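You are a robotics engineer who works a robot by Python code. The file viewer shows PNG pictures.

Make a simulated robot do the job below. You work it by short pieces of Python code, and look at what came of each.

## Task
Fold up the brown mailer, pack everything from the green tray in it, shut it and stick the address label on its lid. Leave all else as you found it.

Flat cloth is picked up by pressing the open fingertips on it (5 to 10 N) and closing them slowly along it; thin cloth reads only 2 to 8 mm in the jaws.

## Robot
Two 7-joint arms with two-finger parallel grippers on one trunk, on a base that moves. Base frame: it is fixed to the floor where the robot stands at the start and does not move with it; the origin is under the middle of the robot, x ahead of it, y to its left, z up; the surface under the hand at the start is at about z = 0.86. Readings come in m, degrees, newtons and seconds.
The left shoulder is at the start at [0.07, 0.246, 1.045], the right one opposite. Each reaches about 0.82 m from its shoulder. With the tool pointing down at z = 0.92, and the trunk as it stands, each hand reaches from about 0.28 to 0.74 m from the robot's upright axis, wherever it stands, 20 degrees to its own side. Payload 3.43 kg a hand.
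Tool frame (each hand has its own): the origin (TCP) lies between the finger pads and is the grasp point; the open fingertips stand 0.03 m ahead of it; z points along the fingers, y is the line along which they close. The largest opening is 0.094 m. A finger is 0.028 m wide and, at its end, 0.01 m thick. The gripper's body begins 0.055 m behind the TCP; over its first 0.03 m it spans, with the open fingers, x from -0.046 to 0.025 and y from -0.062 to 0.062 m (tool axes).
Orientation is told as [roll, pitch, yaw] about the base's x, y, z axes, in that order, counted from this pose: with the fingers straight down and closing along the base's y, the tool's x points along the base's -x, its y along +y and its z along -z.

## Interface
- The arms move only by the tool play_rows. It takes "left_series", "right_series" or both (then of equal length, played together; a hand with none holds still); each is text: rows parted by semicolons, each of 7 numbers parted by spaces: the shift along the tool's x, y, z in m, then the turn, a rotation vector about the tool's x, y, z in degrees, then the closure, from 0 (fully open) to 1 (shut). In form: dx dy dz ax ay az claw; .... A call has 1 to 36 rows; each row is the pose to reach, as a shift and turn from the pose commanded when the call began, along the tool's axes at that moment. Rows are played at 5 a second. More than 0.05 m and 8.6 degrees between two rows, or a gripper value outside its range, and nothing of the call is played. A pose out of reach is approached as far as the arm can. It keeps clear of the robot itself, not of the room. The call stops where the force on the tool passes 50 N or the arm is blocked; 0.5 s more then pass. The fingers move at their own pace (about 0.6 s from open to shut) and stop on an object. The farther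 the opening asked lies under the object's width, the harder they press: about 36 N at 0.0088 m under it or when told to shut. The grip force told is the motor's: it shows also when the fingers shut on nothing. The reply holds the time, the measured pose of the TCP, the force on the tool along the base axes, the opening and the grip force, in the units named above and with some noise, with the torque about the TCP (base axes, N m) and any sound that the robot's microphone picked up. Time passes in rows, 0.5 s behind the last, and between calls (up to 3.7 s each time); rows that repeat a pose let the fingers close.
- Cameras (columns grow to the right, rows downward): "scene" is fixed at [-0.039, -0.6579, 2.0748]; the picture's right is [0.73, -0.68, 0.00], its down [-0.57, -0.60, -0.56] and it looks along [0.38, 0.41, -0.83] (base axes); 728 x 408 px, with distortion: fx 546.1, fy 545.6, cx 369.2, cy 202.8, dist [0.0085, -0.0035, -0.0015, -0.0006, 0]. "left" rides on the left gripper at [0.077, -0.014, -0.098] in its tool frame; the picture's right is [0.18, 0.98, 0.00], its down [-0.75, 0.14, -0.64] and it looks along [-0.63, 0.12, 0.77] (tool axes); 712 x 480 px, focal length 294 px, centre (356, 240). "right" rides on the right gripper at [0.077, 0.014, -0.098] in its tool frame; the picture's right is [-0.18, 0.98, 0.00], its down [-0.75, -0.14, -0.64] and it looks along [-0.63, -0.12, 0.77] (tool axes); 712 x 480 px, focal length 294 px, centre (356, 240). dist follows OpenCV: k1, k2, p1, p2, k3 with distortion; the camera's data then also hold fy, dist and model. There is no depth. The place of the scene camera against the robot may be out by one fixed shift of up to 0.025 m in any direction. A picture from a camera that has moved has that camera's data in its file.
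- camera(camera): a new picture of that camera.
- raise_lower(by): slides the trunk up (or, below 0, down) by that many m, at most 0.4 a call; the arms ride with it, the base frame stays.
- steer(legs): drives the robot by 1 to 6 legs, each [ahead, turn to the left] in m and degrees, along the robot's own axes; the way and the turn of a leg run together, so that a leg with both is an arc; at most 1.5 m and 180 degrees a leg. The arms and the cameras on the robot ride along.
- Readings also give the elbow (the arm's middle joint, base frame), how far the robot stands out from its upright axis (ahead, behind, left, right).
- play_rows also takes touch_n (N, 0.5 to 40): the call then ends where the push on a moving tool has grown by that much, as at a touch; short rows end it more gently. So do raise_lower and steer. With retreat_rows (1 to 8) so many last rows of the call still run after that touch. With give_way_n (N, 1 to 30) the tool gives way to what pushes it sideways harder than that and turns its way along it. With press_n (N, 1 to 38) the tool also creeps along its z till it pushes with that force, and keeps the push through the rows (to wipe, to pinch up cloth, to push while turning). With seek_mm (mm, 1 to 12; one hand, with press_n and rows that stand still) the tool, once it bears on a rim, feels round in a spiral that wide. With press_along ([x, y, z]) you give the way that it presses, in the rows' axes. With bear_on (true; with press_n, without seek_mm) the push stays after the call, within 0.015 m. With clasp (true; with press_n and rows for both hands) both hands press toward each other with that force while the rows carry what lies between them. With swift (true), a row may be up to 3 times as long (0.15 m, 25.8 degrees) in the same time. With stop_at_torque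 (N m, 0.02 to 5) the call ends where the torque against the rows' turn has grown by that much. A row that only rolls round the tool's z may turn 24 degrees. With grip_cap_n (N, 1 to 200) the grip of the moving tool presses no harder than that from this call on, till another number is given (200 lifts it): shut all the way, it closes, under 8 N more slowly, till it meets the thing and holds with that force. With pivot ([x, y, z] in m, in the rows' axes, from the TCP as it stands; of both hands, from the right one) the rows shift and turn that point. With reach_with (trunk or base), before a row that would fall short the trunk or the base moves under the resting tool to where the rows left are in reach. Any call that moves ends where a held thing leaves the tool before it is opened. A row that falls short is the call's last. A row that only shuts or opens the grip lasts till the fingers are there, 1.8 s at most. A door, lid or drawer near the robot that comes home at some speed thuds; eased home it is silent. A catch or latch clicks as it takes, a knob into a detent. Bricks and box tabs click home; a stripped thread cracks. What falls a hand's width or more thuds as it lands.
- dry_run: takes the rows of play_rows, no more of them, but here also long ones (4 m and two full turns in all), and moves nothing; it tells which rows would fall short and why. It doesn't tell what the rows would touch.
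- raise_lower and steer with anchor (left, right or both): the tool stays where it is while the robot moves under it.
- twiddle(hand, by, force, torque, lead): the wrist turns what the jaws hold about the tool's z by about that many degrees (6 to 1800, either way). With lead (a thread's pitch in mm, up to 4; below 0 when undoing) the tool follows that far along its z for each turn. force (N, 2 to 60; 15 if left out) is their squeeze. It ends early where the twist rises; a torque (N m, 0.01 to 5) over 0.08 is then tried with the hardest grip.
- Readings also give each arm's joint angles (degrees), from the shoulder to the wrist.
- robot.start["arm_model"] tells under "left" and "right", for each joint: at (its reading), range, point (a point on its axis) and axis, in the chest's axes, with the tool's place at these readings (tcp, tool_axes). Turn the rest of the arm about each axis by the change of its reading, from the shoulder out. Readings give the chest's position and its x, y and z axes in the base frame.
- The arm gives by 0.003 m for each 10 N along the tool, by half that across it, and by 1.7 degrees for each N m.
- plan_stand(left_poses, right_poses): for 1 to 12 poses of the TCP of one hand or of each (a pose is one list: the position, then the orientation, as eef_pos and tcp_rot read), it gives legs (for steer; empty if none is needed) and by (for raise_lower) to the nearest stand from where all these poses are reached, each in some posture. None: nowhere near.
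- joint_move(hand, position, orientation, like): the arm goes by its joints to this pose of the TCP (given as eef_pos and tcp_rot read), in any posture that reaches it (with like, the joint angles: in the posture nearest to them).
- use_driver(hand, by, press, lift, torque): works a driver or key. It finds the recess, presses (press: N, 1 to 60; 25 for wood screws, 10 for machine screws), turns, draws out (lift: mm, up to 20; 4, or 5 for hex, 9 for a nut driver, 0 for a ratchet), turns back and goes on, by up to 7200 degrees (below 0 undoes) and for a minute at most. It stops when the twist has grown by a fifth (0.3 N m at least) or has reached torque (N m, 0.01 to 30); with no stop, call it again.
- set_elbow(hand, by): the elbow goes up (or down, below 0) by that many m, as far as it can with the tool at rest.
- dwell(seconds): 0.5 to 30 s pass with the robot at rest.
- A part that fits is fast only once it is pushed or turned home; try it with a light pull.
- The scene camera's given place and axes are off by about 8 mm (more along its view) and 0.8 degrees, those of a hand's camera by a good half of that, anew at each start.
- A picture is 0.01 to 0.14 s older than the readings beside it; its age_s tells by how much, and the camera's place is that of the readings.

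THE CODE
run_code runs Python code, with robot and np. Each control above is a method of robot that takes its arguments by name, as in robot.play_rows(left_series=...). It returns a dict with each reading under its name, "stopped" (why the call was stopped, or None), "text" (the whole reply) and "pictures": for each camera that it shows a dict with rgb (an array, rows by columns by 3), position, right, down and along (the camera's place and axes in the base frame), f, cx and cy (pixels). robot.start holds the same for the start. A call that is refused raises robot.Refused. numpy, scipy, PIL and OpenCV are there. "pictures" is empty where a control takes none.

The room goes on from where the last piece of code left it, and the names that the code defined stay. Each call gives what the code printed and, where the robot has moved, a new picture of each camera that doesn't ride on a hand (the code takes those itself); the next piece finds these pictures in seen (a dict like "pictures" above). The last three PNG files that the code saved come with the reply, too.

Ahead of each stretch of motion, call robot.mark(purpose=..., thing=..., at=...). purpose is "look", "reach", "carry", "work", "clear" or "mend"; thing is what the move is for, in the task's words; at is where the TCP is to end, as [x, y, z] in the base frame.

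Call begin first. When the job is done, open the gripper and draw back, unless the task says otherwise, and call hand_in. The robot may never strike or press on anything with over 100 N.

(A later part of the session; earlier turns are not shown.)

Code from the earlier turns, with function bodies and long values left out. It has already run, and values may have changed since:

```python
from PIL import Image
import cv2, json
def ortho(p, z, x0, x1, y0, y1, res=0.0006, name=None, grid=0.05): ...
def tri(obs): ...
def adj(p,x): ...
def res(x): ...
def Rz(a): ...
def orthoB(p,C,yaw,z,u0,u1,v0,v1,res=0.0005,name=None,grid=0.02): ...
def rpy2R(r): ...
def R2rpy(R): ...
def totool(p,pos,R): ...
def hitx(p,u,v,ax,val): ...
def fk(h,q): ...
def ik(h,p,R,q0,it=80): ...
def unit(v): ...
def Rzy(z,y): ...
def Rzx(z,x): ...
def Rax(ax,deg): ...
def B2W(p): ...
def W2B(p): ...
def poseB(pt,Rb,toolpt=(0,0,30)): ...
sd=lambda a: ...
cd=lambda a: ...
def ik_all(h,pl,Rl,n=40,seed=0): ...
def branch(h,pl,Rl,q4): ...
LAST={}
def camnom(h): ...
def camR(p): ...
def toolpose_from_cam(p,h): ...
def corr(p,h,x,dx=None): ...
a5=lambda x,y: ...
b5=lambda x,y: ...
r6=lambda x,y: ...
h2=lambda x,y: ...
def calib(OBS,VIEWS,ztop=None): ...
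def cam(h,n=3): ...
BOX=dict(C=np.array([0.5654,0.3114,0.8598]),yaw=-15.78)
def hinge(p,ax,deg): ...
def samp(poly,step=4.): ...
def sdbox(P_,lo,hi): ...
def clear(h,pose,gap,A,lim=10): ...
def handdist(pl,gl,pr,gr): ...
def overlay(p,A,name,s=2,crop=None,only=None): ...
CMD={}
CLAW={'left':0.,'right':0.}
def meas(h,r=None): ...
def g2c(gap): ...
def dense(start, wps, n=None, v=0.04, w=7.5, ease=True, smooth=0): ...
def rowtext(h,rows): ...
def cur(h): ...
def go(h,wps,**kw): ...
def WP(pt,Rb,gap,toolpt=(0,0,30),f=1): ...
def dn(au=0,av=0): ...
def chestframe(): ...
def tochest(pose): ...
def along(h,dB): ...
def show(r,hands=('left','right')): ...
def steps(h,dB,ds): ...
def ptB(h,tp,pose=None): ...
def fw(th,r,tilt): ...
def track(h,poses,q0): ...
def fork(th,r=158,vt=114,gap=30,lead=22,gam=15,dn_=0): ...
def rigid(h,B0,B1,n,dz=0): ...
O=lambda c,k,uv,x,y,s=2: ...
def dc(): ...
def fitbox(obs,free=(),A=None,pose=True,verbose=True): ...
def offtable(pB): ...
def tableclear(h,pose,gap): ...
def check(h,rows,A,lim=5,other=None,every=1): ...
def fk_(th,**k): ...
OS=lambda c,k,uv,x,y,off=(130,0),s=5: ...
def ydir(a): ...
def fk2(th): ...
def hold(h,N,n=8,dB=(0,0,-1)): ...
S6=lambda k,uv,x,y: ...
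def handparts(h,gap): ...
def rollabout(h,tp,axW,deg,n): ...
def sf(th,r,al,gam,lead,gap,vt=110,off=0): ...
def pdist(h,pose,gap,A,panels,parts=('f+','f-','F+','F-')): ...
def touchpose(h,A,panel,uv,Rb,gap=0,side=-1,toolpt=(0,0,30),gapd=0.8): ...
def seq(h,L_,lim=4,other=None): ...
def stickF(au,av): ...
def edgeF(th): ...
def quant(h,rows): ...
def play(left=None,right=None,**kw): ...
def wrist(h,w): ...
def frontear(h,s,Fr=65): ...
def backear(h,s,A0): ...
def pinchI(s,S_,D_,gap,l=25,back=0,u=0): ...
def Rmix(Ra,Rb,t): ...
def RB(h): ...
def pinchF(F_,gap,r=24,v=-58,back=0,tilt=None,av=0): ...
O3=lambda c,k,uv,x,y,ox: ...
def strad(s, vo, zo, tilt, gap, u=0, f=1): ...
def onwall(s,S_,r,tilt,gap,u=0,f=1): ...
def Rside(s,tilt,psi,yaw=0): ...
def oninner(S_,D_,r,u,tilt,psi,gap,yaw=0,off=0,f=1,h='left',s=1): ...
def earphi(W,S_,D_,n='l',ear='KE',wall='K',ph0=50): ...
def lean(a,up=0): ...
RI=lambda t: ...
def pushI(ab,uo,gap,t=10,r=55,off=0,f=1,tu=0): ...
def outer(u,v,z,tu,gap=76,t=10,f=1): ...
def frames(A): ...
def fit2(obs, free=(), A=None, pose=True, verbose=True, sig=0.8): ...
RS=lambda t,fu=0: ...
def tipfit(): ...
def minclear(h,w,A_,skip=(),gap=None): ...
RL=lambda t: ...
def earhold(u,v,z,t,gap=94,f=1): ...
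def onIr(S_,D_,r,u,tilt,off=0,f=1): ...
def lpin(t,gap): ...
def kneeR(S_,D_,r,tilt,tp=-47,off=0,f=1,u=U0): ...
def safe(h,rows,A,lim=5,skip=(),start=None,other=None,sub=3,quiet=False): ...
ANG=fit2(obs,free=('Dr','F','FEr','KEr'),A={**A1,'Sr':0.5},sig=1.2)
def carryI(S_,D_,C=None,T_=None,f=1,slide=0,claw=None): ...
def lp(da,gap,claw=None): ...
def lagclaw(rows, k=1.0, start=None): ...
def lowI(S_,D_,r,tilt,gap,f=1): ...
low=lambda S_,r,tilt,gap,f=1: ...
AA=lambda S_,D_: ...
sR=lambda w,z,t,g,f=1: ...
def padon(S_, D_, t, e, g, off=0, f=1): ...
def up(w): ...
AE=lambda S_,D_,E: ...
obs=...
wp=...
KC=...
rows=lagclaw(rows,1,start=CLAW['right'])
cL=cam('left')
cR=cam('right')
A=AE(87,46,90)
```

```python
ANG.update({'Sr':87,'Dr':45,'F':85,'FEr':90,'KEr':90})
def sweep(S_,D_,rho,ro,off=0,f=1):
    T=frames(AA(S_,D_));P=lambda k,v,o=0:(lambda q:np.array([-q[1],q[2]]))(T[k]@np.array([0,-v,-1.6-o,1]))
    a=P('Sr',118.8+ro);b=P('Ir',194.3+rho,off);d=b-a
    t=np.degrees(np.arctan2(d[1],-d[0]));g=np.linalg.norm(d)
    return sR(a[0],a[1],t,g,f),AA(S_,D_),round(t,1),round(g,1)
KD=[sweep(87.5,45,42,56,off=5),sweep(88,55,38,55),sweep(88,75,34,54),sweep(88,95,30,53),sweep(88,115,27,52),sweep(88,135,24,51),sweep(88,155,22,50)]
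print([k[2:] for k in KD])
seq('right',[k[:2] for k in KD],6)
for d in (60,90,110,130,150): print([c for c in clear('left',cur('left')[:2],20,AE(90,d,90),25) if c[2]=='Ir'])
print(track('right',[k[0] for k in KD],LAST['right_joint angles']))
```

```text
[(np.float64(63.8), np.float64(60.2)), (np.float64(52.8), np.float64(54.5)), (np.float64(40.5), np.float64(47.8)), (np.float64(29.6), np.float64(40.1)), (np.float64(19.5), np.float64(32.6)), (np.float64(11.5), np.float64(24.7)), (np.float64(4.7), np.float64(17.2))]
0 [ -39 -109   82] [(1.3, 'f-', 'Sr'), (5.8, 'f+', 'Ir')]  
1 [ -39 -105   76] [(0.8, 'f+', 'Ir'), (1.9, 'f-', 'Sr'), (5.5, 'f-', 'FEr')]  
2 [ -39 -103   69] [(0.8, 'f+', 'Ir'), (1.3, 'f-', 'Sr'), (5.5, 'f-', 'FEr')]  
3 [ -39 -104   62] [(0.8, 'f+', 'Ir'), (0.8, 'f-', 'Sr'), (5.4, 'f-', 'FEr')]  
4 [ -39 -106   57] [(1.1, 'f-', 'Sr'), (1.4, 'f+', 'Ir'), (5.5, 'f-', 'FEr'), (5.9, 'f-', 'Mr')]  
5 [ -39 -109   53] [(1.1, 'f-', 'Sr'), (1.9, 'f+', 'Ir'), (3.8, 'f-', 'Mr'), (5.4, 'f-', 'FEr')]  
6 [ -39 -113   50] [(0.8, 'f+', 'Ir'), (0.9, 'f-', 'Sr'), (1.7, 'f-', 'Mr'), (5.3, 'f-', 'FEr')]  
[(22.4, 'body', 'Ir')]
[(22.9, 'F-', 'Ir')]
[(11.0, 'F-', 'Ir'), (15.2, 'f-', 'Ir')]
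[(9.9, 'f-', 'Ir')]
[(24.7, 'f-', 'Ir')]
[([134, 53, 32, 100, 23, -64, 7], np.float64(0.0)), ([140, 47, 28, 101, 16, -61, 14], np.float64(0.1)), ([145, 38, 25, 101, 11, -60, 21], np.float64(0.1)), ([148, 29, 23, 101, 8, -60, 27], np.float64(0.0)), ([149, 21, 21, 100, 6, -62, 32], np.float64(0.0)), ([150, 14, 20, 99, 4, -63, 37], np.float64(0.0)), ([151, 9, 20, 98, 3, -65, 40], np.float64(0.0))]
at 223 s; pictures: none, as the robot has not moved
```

```python
wp=[(*KD[0][0][:3],0.6)]+[k[0] for k in KD[1:]]
rows=dense(cur('right'),wp,v=0.007,w=4)
rows=lagclaw(rows,1,start=CLAW['right']);print(len(rows))
robot.mark(purpose='work',thing='mailer right inner wall',at=np.round(rows[-1][0],3).tolist())
r=play(right=rows,touch_n=18)
print(up(cur('right')))
cL=cam('left');cR=cam('right')
A=AE(88,155,90)
overlay(cL,A,'l.png',2);overlay(cR,A,'r.png',2)
```

```text
22
t 227.5 stopped: None
  >> stops so far: 1, the hardest at 82 N
  left tipB [  3.8 -41.1  14.1] [-40.7  -0.4   8.5] F_B [ 0.5 -0.6 13. ] T [-0.07, -0.04, -0.01] gap 0.0193 0.0 q [111, 16, 59, 79, -15, -51, 43]
  right tipB [ -40.3 -111.5   56.2] [ 5.4 -0.2  9.2] F_B [1.6 4.3 7.1] T [0.19, -0.06, 0.01] gap 0.018 4.9 q [152, 9, 19, 98, 5, -66, 39]
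  err right [-0.8  2.   4.9] [ 0.72 -0.11 -0.12]
(array([-121.3,   49.1]), array([-94.2,  51.4]))
at 228 s; pictures: scene, l.png, r.png
```

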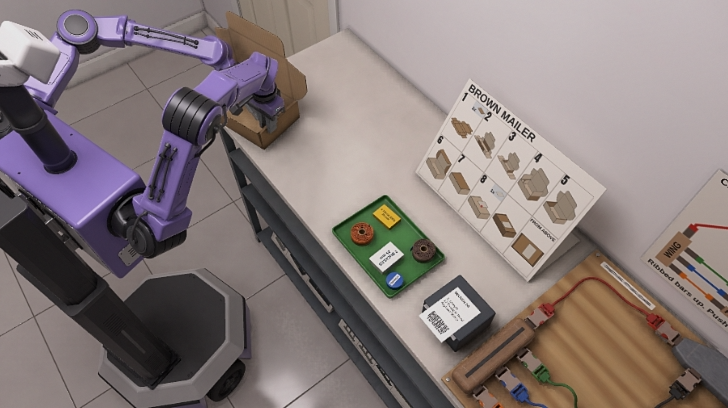

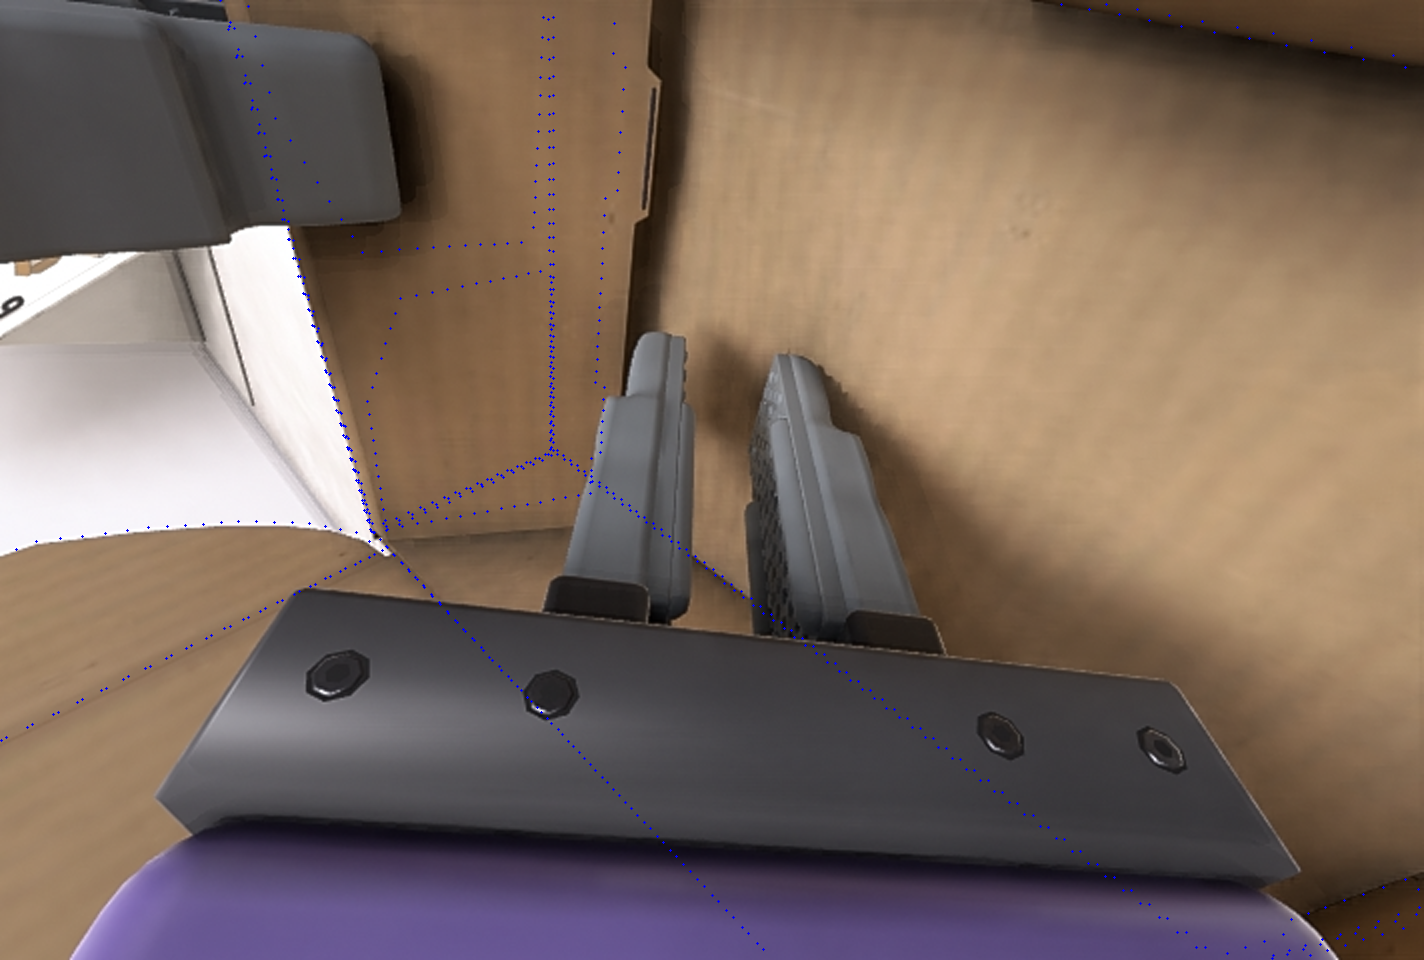

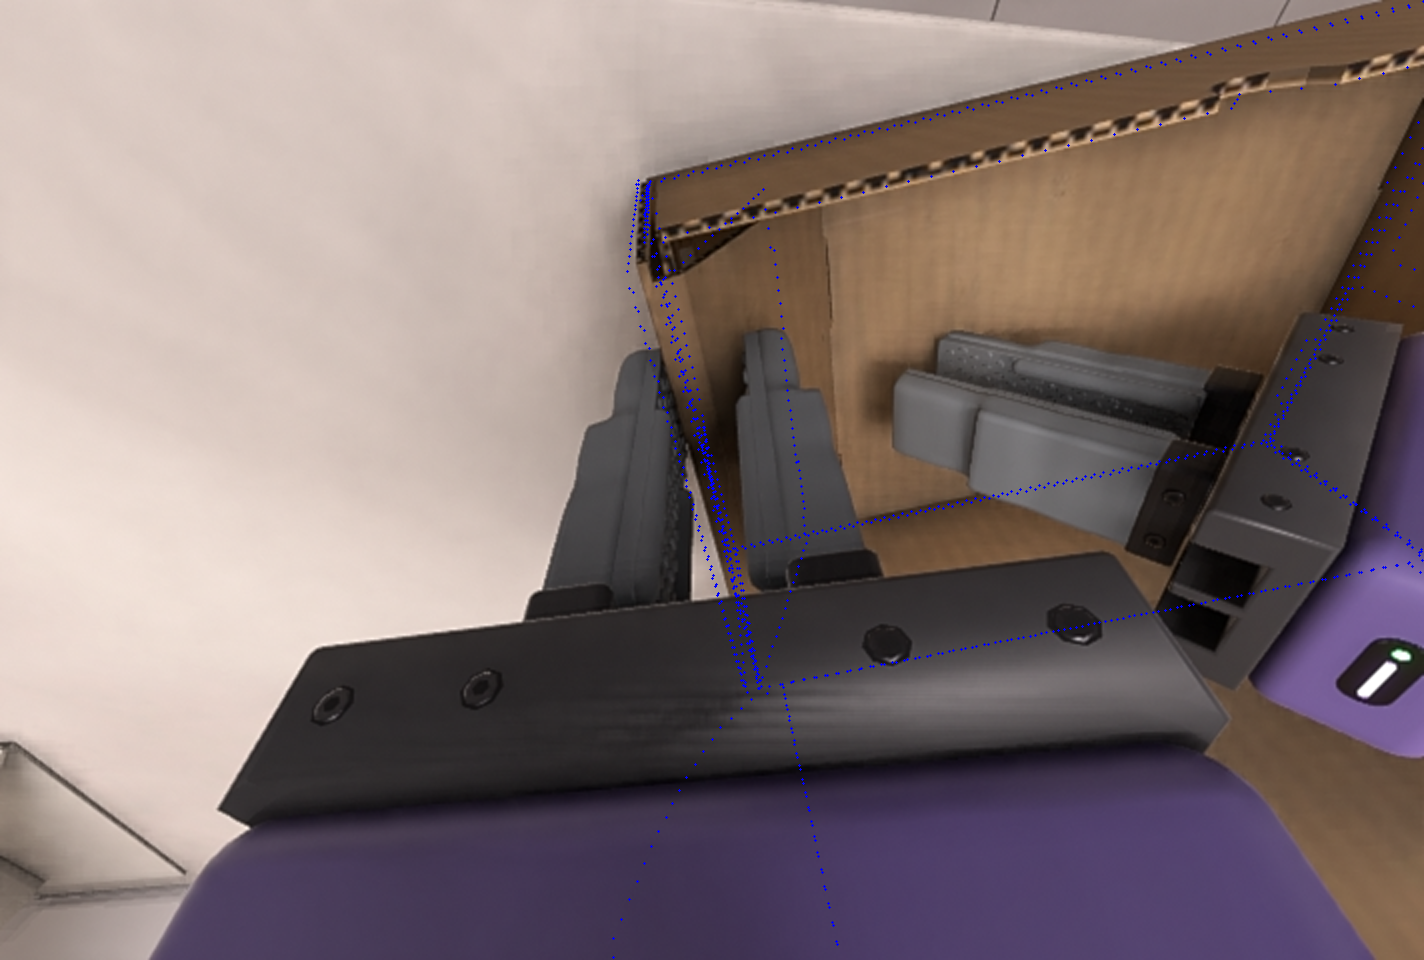

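```python
cL=cam('left',8)
im=cL['rgb'][0:180,270:380];Image.fromarray(cv2.resize(im,None,fx=7,fy=7,interpolation=cv2.INTER_CUBIC)).save('z.png')
obs=[O(cR,'Sr',(-77.5,-187.8),639,262),O(cR,'F',(-145.3,-116),660,236),O(cR,'B',(-76.7,-118.8),643,180),O(cR,'Ir',(-74,-194.3),676,275),
     O(cL,'Ir',(-53,-264.2,-1.6),661,82),O(cL,'Ir',(-28,-264.2,-1.6),648,217),O(cL,'Ir',(-26,-261.4,-1.6),636,222),O(cL,'Ir',(-55,-261.4,-1.6),647,66),O(cL,'Ir',(74,-194.3,-1.6),385,542)]
A=fit2(obs,free=('Sr','Dr','Er','F'),A=AE(89,143,90),pose=False)
overlay(cL,A,'l.png',2);overlay(cR,A,'r.png',2)
```

```text
d [-0.5  1.5  0. ] box {'C': array([0.4797, 0.3755, 0.8612]), 'yaw': 9.384913941456713} {'Sr': 89.0, 'Dr': 143.3, 'Er': -15.9, 'F': 85.3} res [2.8 2.2 0.6 0.6 0.1 1.1 0.6 0.8 0.9]
at 228 s; pictures: z.png, l.png, r.png
```

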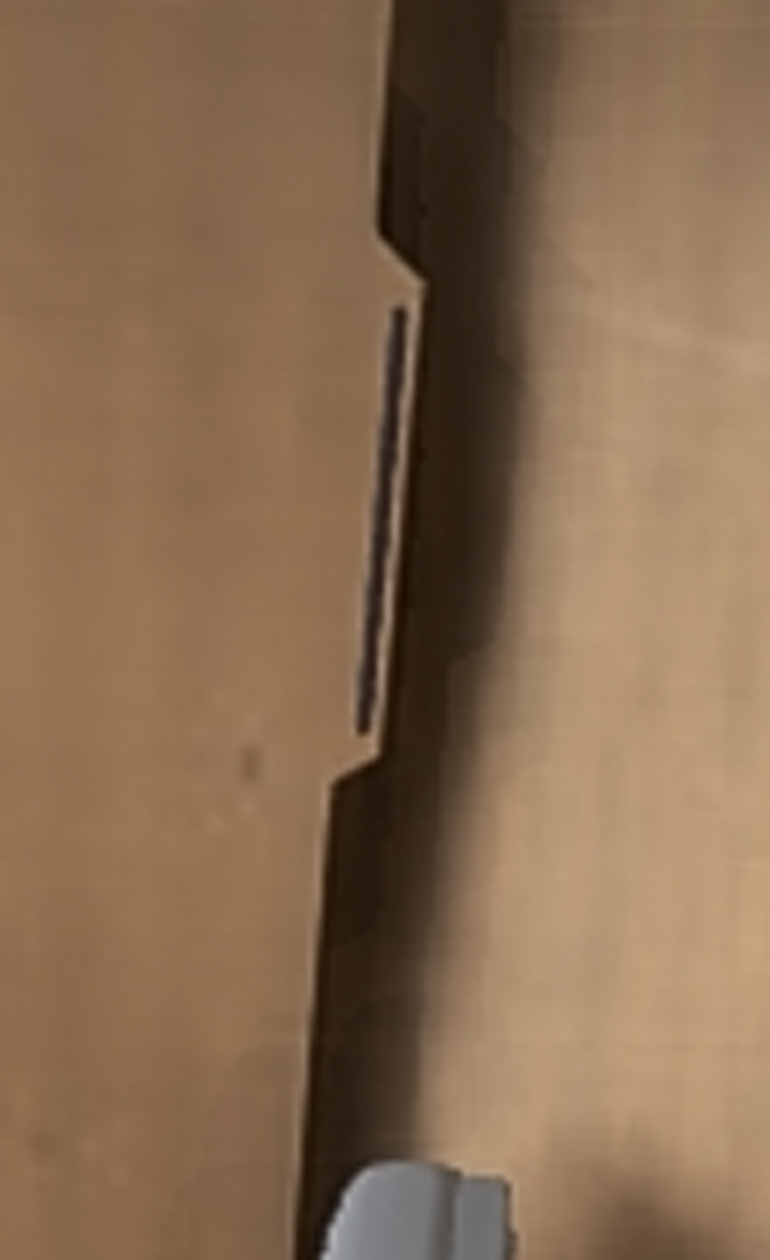

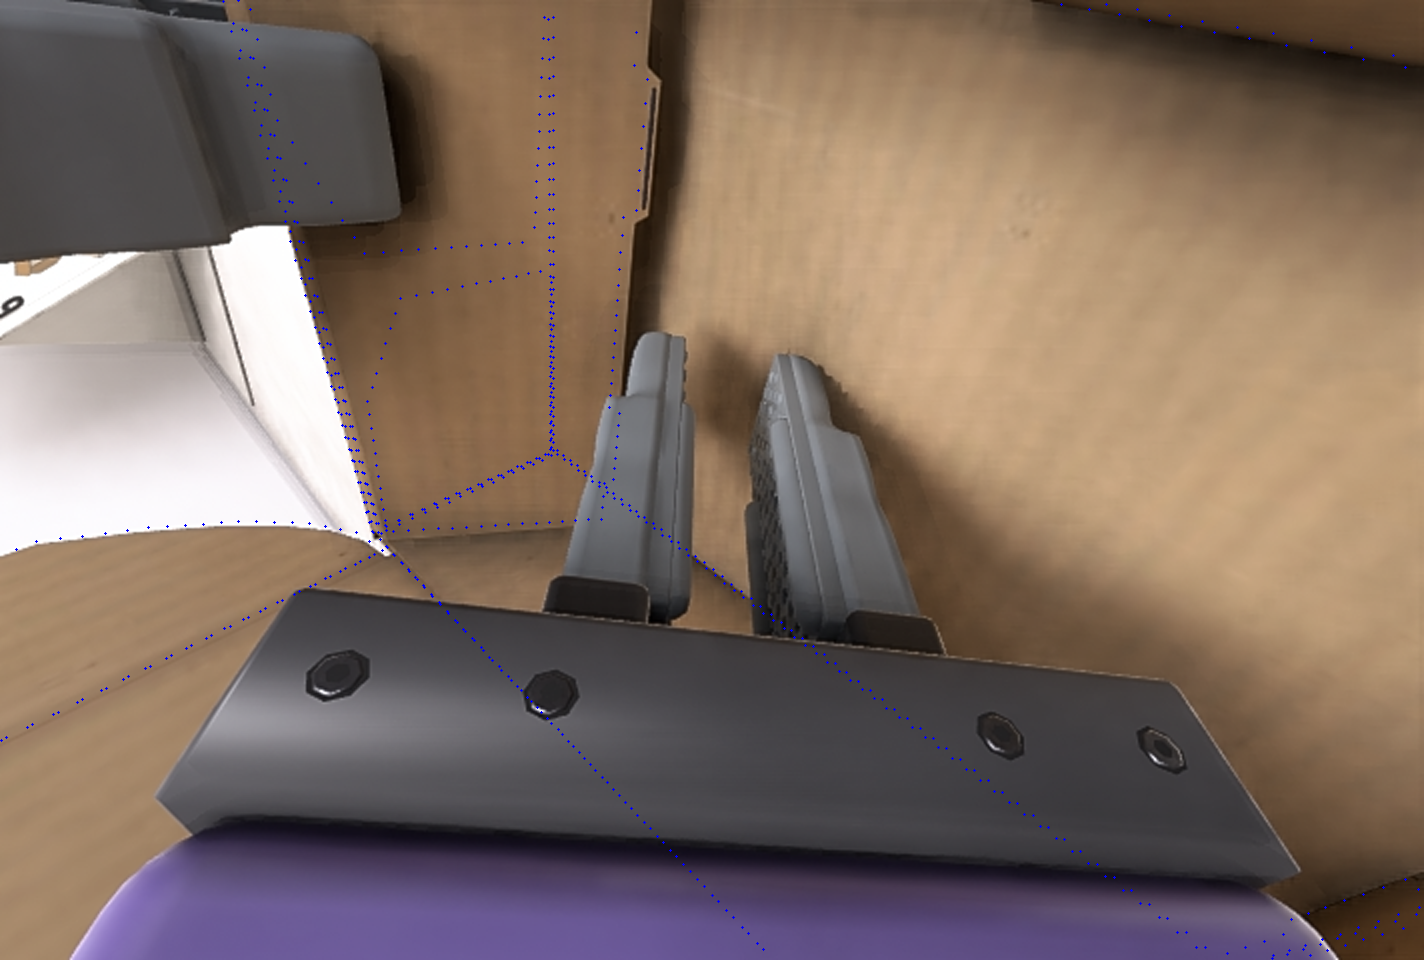

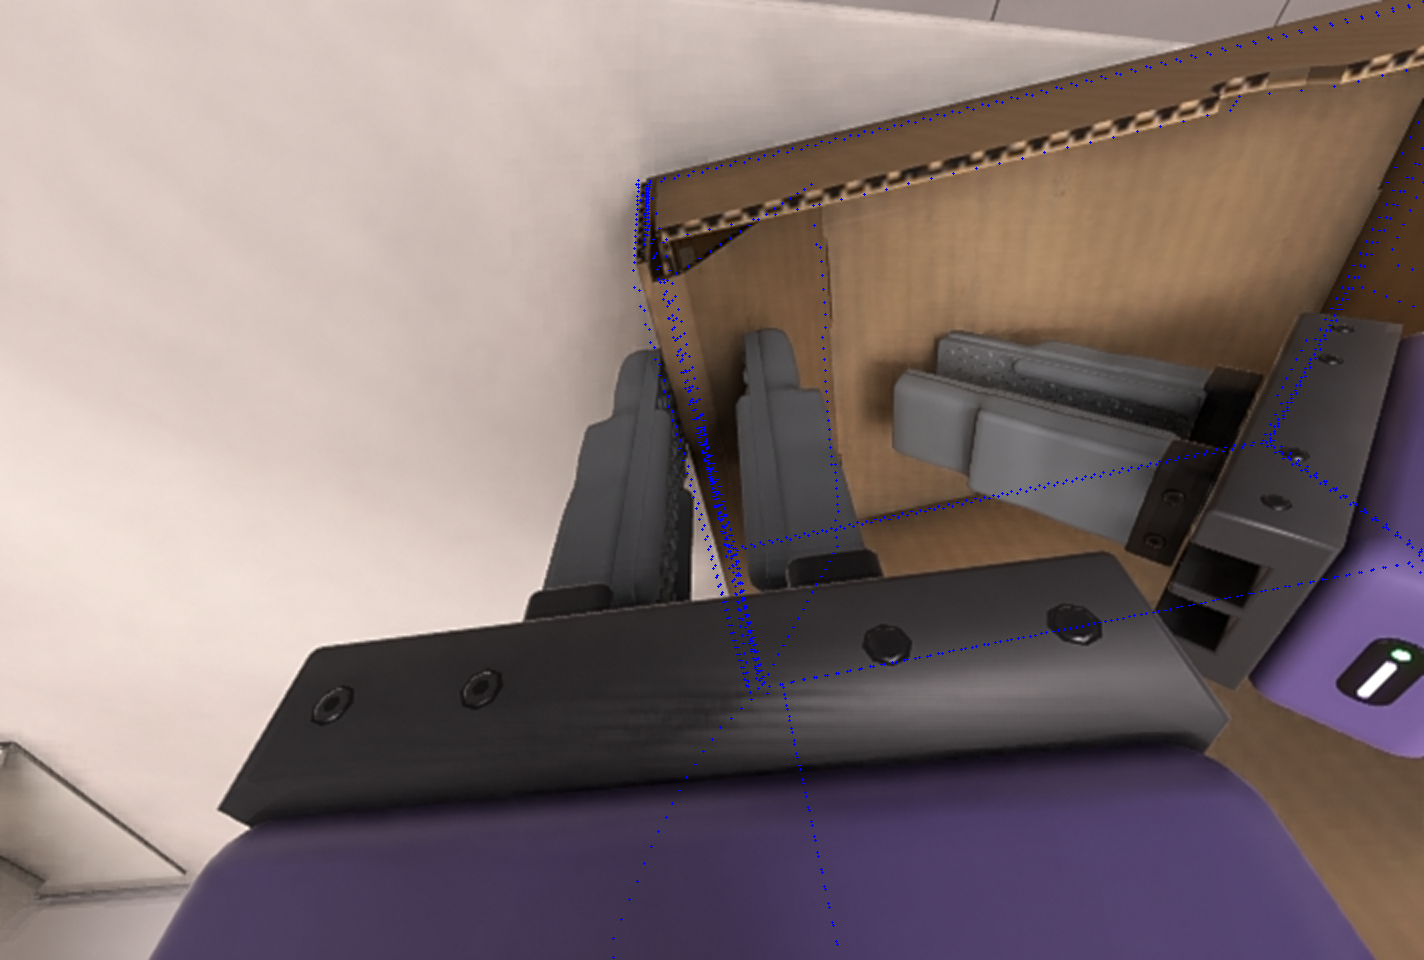

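```python
ANG.update({'Sr':89,'Dr':143,'Er':-16,'F':85.3})
p0=ptB('right',(0,0,30));print(p0)
w=WP((p0[0],-115.6,p0[2]+3.8),RS(0),0)
rows=dense(cur('right'),[(w[0],w[1],CLAW['right'])],n=6)
gs=[14,14,10,10,6,6]
rows=[(p,R,g2c(g)) for (p,R,c),g in zip(rows,gs)]
rows+=[(rows[-1][0],rows[-1][1],1.0)]*3
robot.mark(purpose='work',thing='mailer right inner wall',at=np.round(rows[-1][0],3).tolist())
r=play(right=rows,grip_cap_n=20)
print(r['text'])
cL=cam('left',6);cR=cam('right')
A={**AE(90,180,90),'Er':0}
overlay(cL,A,'l.png',2,only=['B']);overlay(cR,A,'r.png',2,only=['B'])
im=cL['rgb'][0:240,240:350];Image.fromarray(cv2.resize(im,None,fx=5,fy=5,interpolation=cv2.INTER_CUBIC)).save('z.png')
```

```text
[ -39.     -112.7795   49.8441]
t 229.6 stopped: None
  >> left_mean force: [-0.28, -0.86, 13.52]
  >> right_mean force: [-0.68, 6.03, -0.1]
  >> stops so far: 1, the hardest at 82 N
  left tipB [  3.9 -41.3  14.1] [-40.7  -0.3   8.5] F_B [ 0.4  0.3 14. ] T [-0.08, 0.02, 0.0] gap 0.0193 0.0 q [111, 16, 59, 79, -14, -51, 44]
  right tipB [ -40.2 -113.5   55.7] [ 1.  -0.3  9.6] F_B [ 0.2  5.5 -1. ] T [0.36, 0.14, 0.12] gap 0.013 17.7 q [152, 5, 19, 98, 4, -67, 41]
  err right [-0.4  2.3  1.4] [ 1.05 -0.11  0.21]
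time: 229.6
left_eef_pos: [0.4873, 0.3547, 0.898]
left_tcp_rot: [-40.7, -0.3, 8.5]
left_ft_force: [0.3, 0.4, 14.0]
left_mean force: [-0.28, -0.86, 13.52]
left_wrist_torque: [-0.08, 0.02, 0.0]
left_finger_gap: 0.0193
left_grasp_force: 0.0
left_joint angles: [111.0, 16.5, 59.0, 79.0, -14.5, -50.8, 43.5]
left_elbow: [0.2175, 0.6734, 1.1359]
right_eef_pos: [0.4585, 0.2564, 0.9469]
right_tcp_rot: [1.0, -0.3, 9.6]
right_ft_force: [-0.7, 5.5, -1.0]
right_mean force: [-0.68, 6.03, -0.1]
right_wrist_torque: [0.36, 0.14, 0.12]
right_finger_gap: 0.013
right_grasp_force: 17.7
right_joint angles: [151.9, 5.1, 18.8, 97.5, 4.0, -67.2, 41.3]
right_elbow: [0.205, 0.0979, 1.2948]
right joints allow a turn about the tool's z of: [100.0, -300.0]
trunk travel left (down, up): [-0.628, 0.212]
robot x, y, heading: [-0.0674, 0.3165, 10.3]
stands out: [0.617, 0.272, 0.384, 0.321]
chest position: [-0.069, 0.3159, 1.0476]
chest axes: [[0.984, 0.178, 0.0014], [-0.178, 0.984, -0.0011], [-0.0016, 0.0009, 1.0]]
stops so far: 1, the hardest at 82 N
at 230 s; pictures: scene, l.png, r.png, z.png
```

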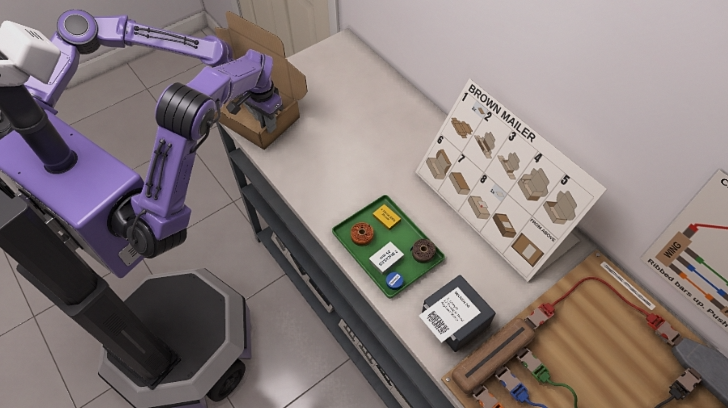

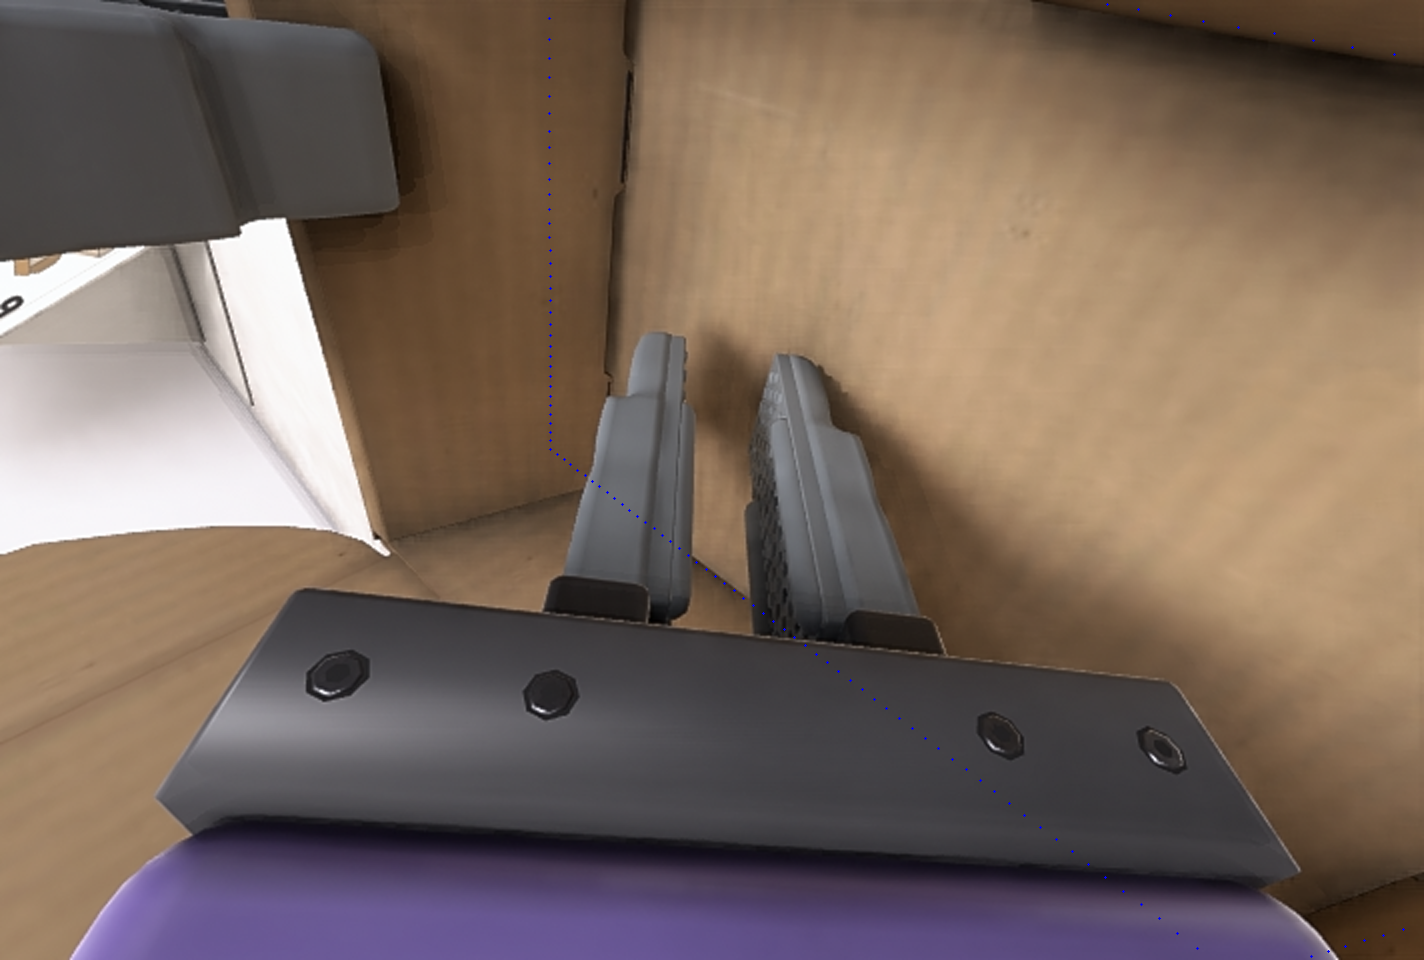

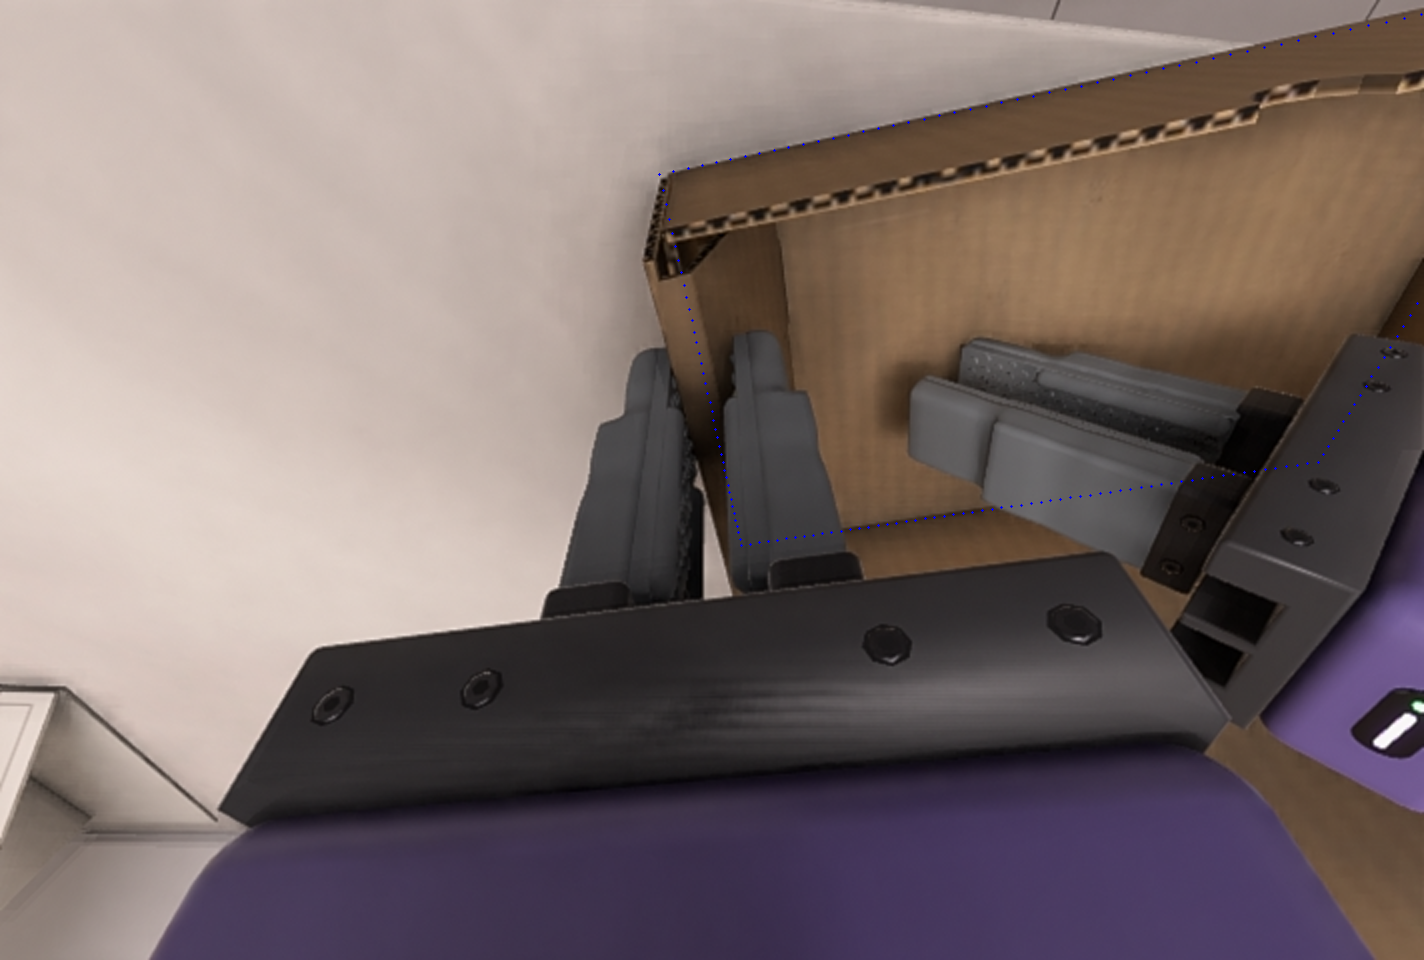

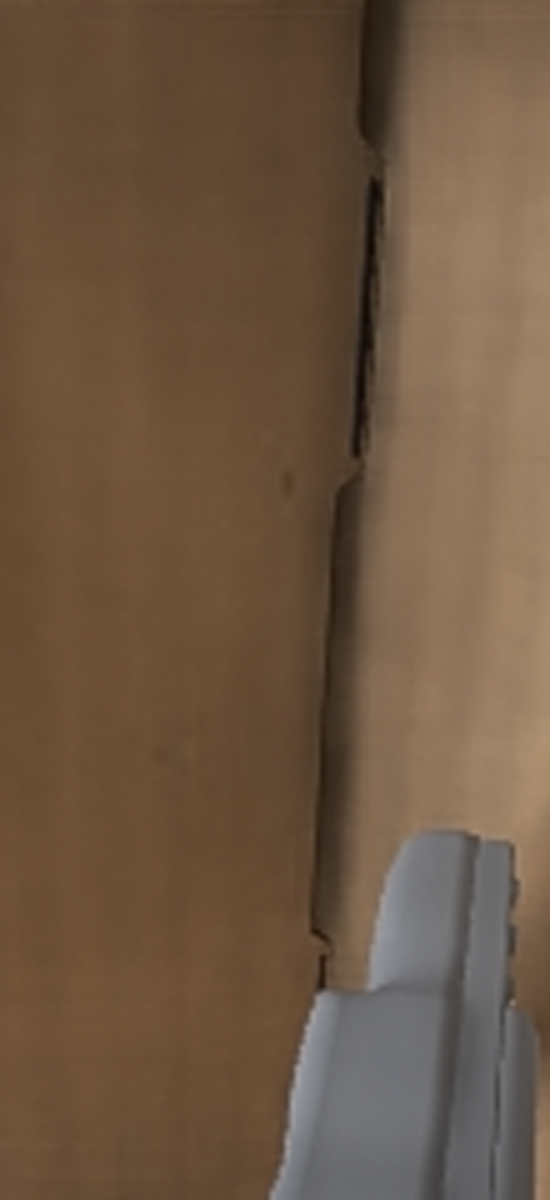

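```python
obs=[O(cR,'Sr',(-77.5,-187.8),646,262),O(cR,'F',(-145.3,-116),668,235),O(cR,'B',(-76.7,-118.8),663,175),O(cR,'Ir',(-74,-194.3),688,273),
     O(cL,'Ir',(-53,-264.2,-1.6),634,66),O(cL,'Ir',(-28,-264.2,-1.6),625,187),O(cL,'Ir',(-26,-261.4,-1.6),616,194),O(cL,'Ir',(-55,-261.4,-1.6),625,52),O(cL,'Ir',(74,-194.3,-1.6),384,541),O(cL,'Ir',(26,-261.4,-1.6),606,373)]
A=fit2(obs,free=('Sr','Dr','Er','F'),A={**AE(89,160,90),'Er':-10},pose=False)
T=frames(A);print((T['Ir']@[0,-264.2,-0.8,1])[1:3],(T['Ir']@[0,-194.3,-0.8,1])[1:3],(T['Sr']@[0,-187.8,-0.8,1])[1:3])
m=meas('right');print(ptB('right',(0,-6.5,30),m),ptB('right',(0,6.5,30),m))
ml=meas('left')
for t in (0,-10,-15,-20,-25):
    w=WP((-39,-120,68),RS(t),14,(0,-7,21));print(t,handdist(ml,20,w[:2],14),track('right',[w],LAST['right_joint angles']))
```

```text
d [-0.   0.9 -0. ] box {'C': array([0.4797, 0.3755, 0.8612]), 'yaw': 9.384913941456713} {'Sr': 89.9, 'Dr': 159.9, 'Er': -12.0, 'F': 85.1} res [5.1 3.1 1.6 1.2 0.6 0.7 0.5 0.6 0.8 1.9]
[-88.2875   2.3894] [-112.4238   67.9901] [-118.9204   68.1999]
[ -39.215  -119.2632   54.9021] [ -39.2629 -106.2653   55.1331]
0 (31.7, 'body', 'body') [([152, 4, 19, 97, 4, -69, 42], np.float64(0.1))]
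-10 (14.2, 'body', 'body') [([152, -4, 18, 95, 4, -73, 47], np.float64(0.0))]
-15 (5.7, 'body', 'body') [([152, -7, 18, 93, 3, -75, 50], np.float64(0.1))]
-20 (-1.8, 'body', 'body') [([151, -11, 18, 92, 2, -78, 53], np.float64(0.0))]
-25 (-7.9, 'body', 'body') [([150, -14, 17, 90, 2, -81, 56], np.float64(0.0))]
at 230 s; pictures: none, as the robot has not moved
```

```python
CMD['right']=(CMD['right'][0]+Rz(BOX['yaw'])@np.array([0,0.0007,0.0012]),CMD['right'][1])
u0=ptB('right',(0,0,30))[0]
def inner(t,g,w=106.6,z=55.0): p,R,c,f=WP((u0,-w,z),RS(t),g,(0,g/2,30));return (p,R,1.0)
def outer(t,g,d,w=119.9,z=68.2): p,R,c,f=WP((u0,-w,z),RS(t),g,(0,-g/2,30-d));return (p,R,1.0)
rows=[inner(-3,13.6),inner(-7,14.4),inner(-11,15.2),inner(-14.5,15.8),inner(-14.5,15.8),outer(-12,14.2,9.6),outer(-9,12.4,9.6),outer(-6,10.6,9.6),outer(-3.5,9.2,9.6),outer(-2,8.6,9.6),outer(-2,8.6,9.6)]
for w in rows: print(np.round(ptB('right',(0,0,30),w),1),handdist(ml,20,w[:2],14))
robot.mark(purpose='work',thing='mailer right inner wall',at=np.round(rows[-1][0],3).tolist())
r=play(right=rows,grip_cap_n=28)
cL=cam('left',6);cR=cam('right')
overlay(cL,A,'l.png',2,only=['B']);overlay(cR,A,'r.png',2,only=['B'])
im=cL['rgb'][0:240,240:350];Image.fromarray(cv2.resize(im,None,fx=5,fy=5,interpolation=cv2.INTER_CUBIC)).save('z.png')
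```

```text
[ -39.  -113.4   55.4] (24.3, 'body', 'body')
[ -39.  -113.7   55.9] (17.6, 'body', 'body')
[ -39.  -114.1   56.5] (11.2, 'body', 'body')
[ -39.  -114.2   57. ] (5.6, 'body', 'body')
[ -39.  -114.2   57. ] (5.6, 'body', 'body')
[ -39.  -115.    57.3] (10.7, 'body', 'body')
[ -39.  -115.3   57.7] (16.4, 'body', 'body')
[ -39.  -115.6   58.1] (22.2, 'body', 'body')
[ -39.  -115.9   58.3] (27.1, 'body', 'body')
[ -39.  -115.9   58.5] (30.0, 'body', 'body')
[ -39.  -115.9   58.5] (30.0, 'body', 'body')
t 232.3 stopped: None
  >> stops so far: 1, the hardest at 82 N
  left tipB [  3.9 -41.7  14. ] [-40.8  -0.3   8.5] F_B [-0.4 -0.3 13.6] T [-0.1, 0.0, 0.0] gap 0.0193 0.1 q [111, 17, 59, 79, -14, -51, 44]
  right tipB [ -39.1 -114.6   59. ] [-0.7 -0.3  9.7] F_B [ 0.7  5.  -0.2] T [0.4, 0.07, -0.01] gap 0.0089 33.2 q [152, 4, 19, 97, 4, -69, 43]
  err right [-0.5  1.9  0. ] [ 1.32 -0.09  0.3 ]
at 232 s; pictures: scene, l.png, r.png, z.png
```

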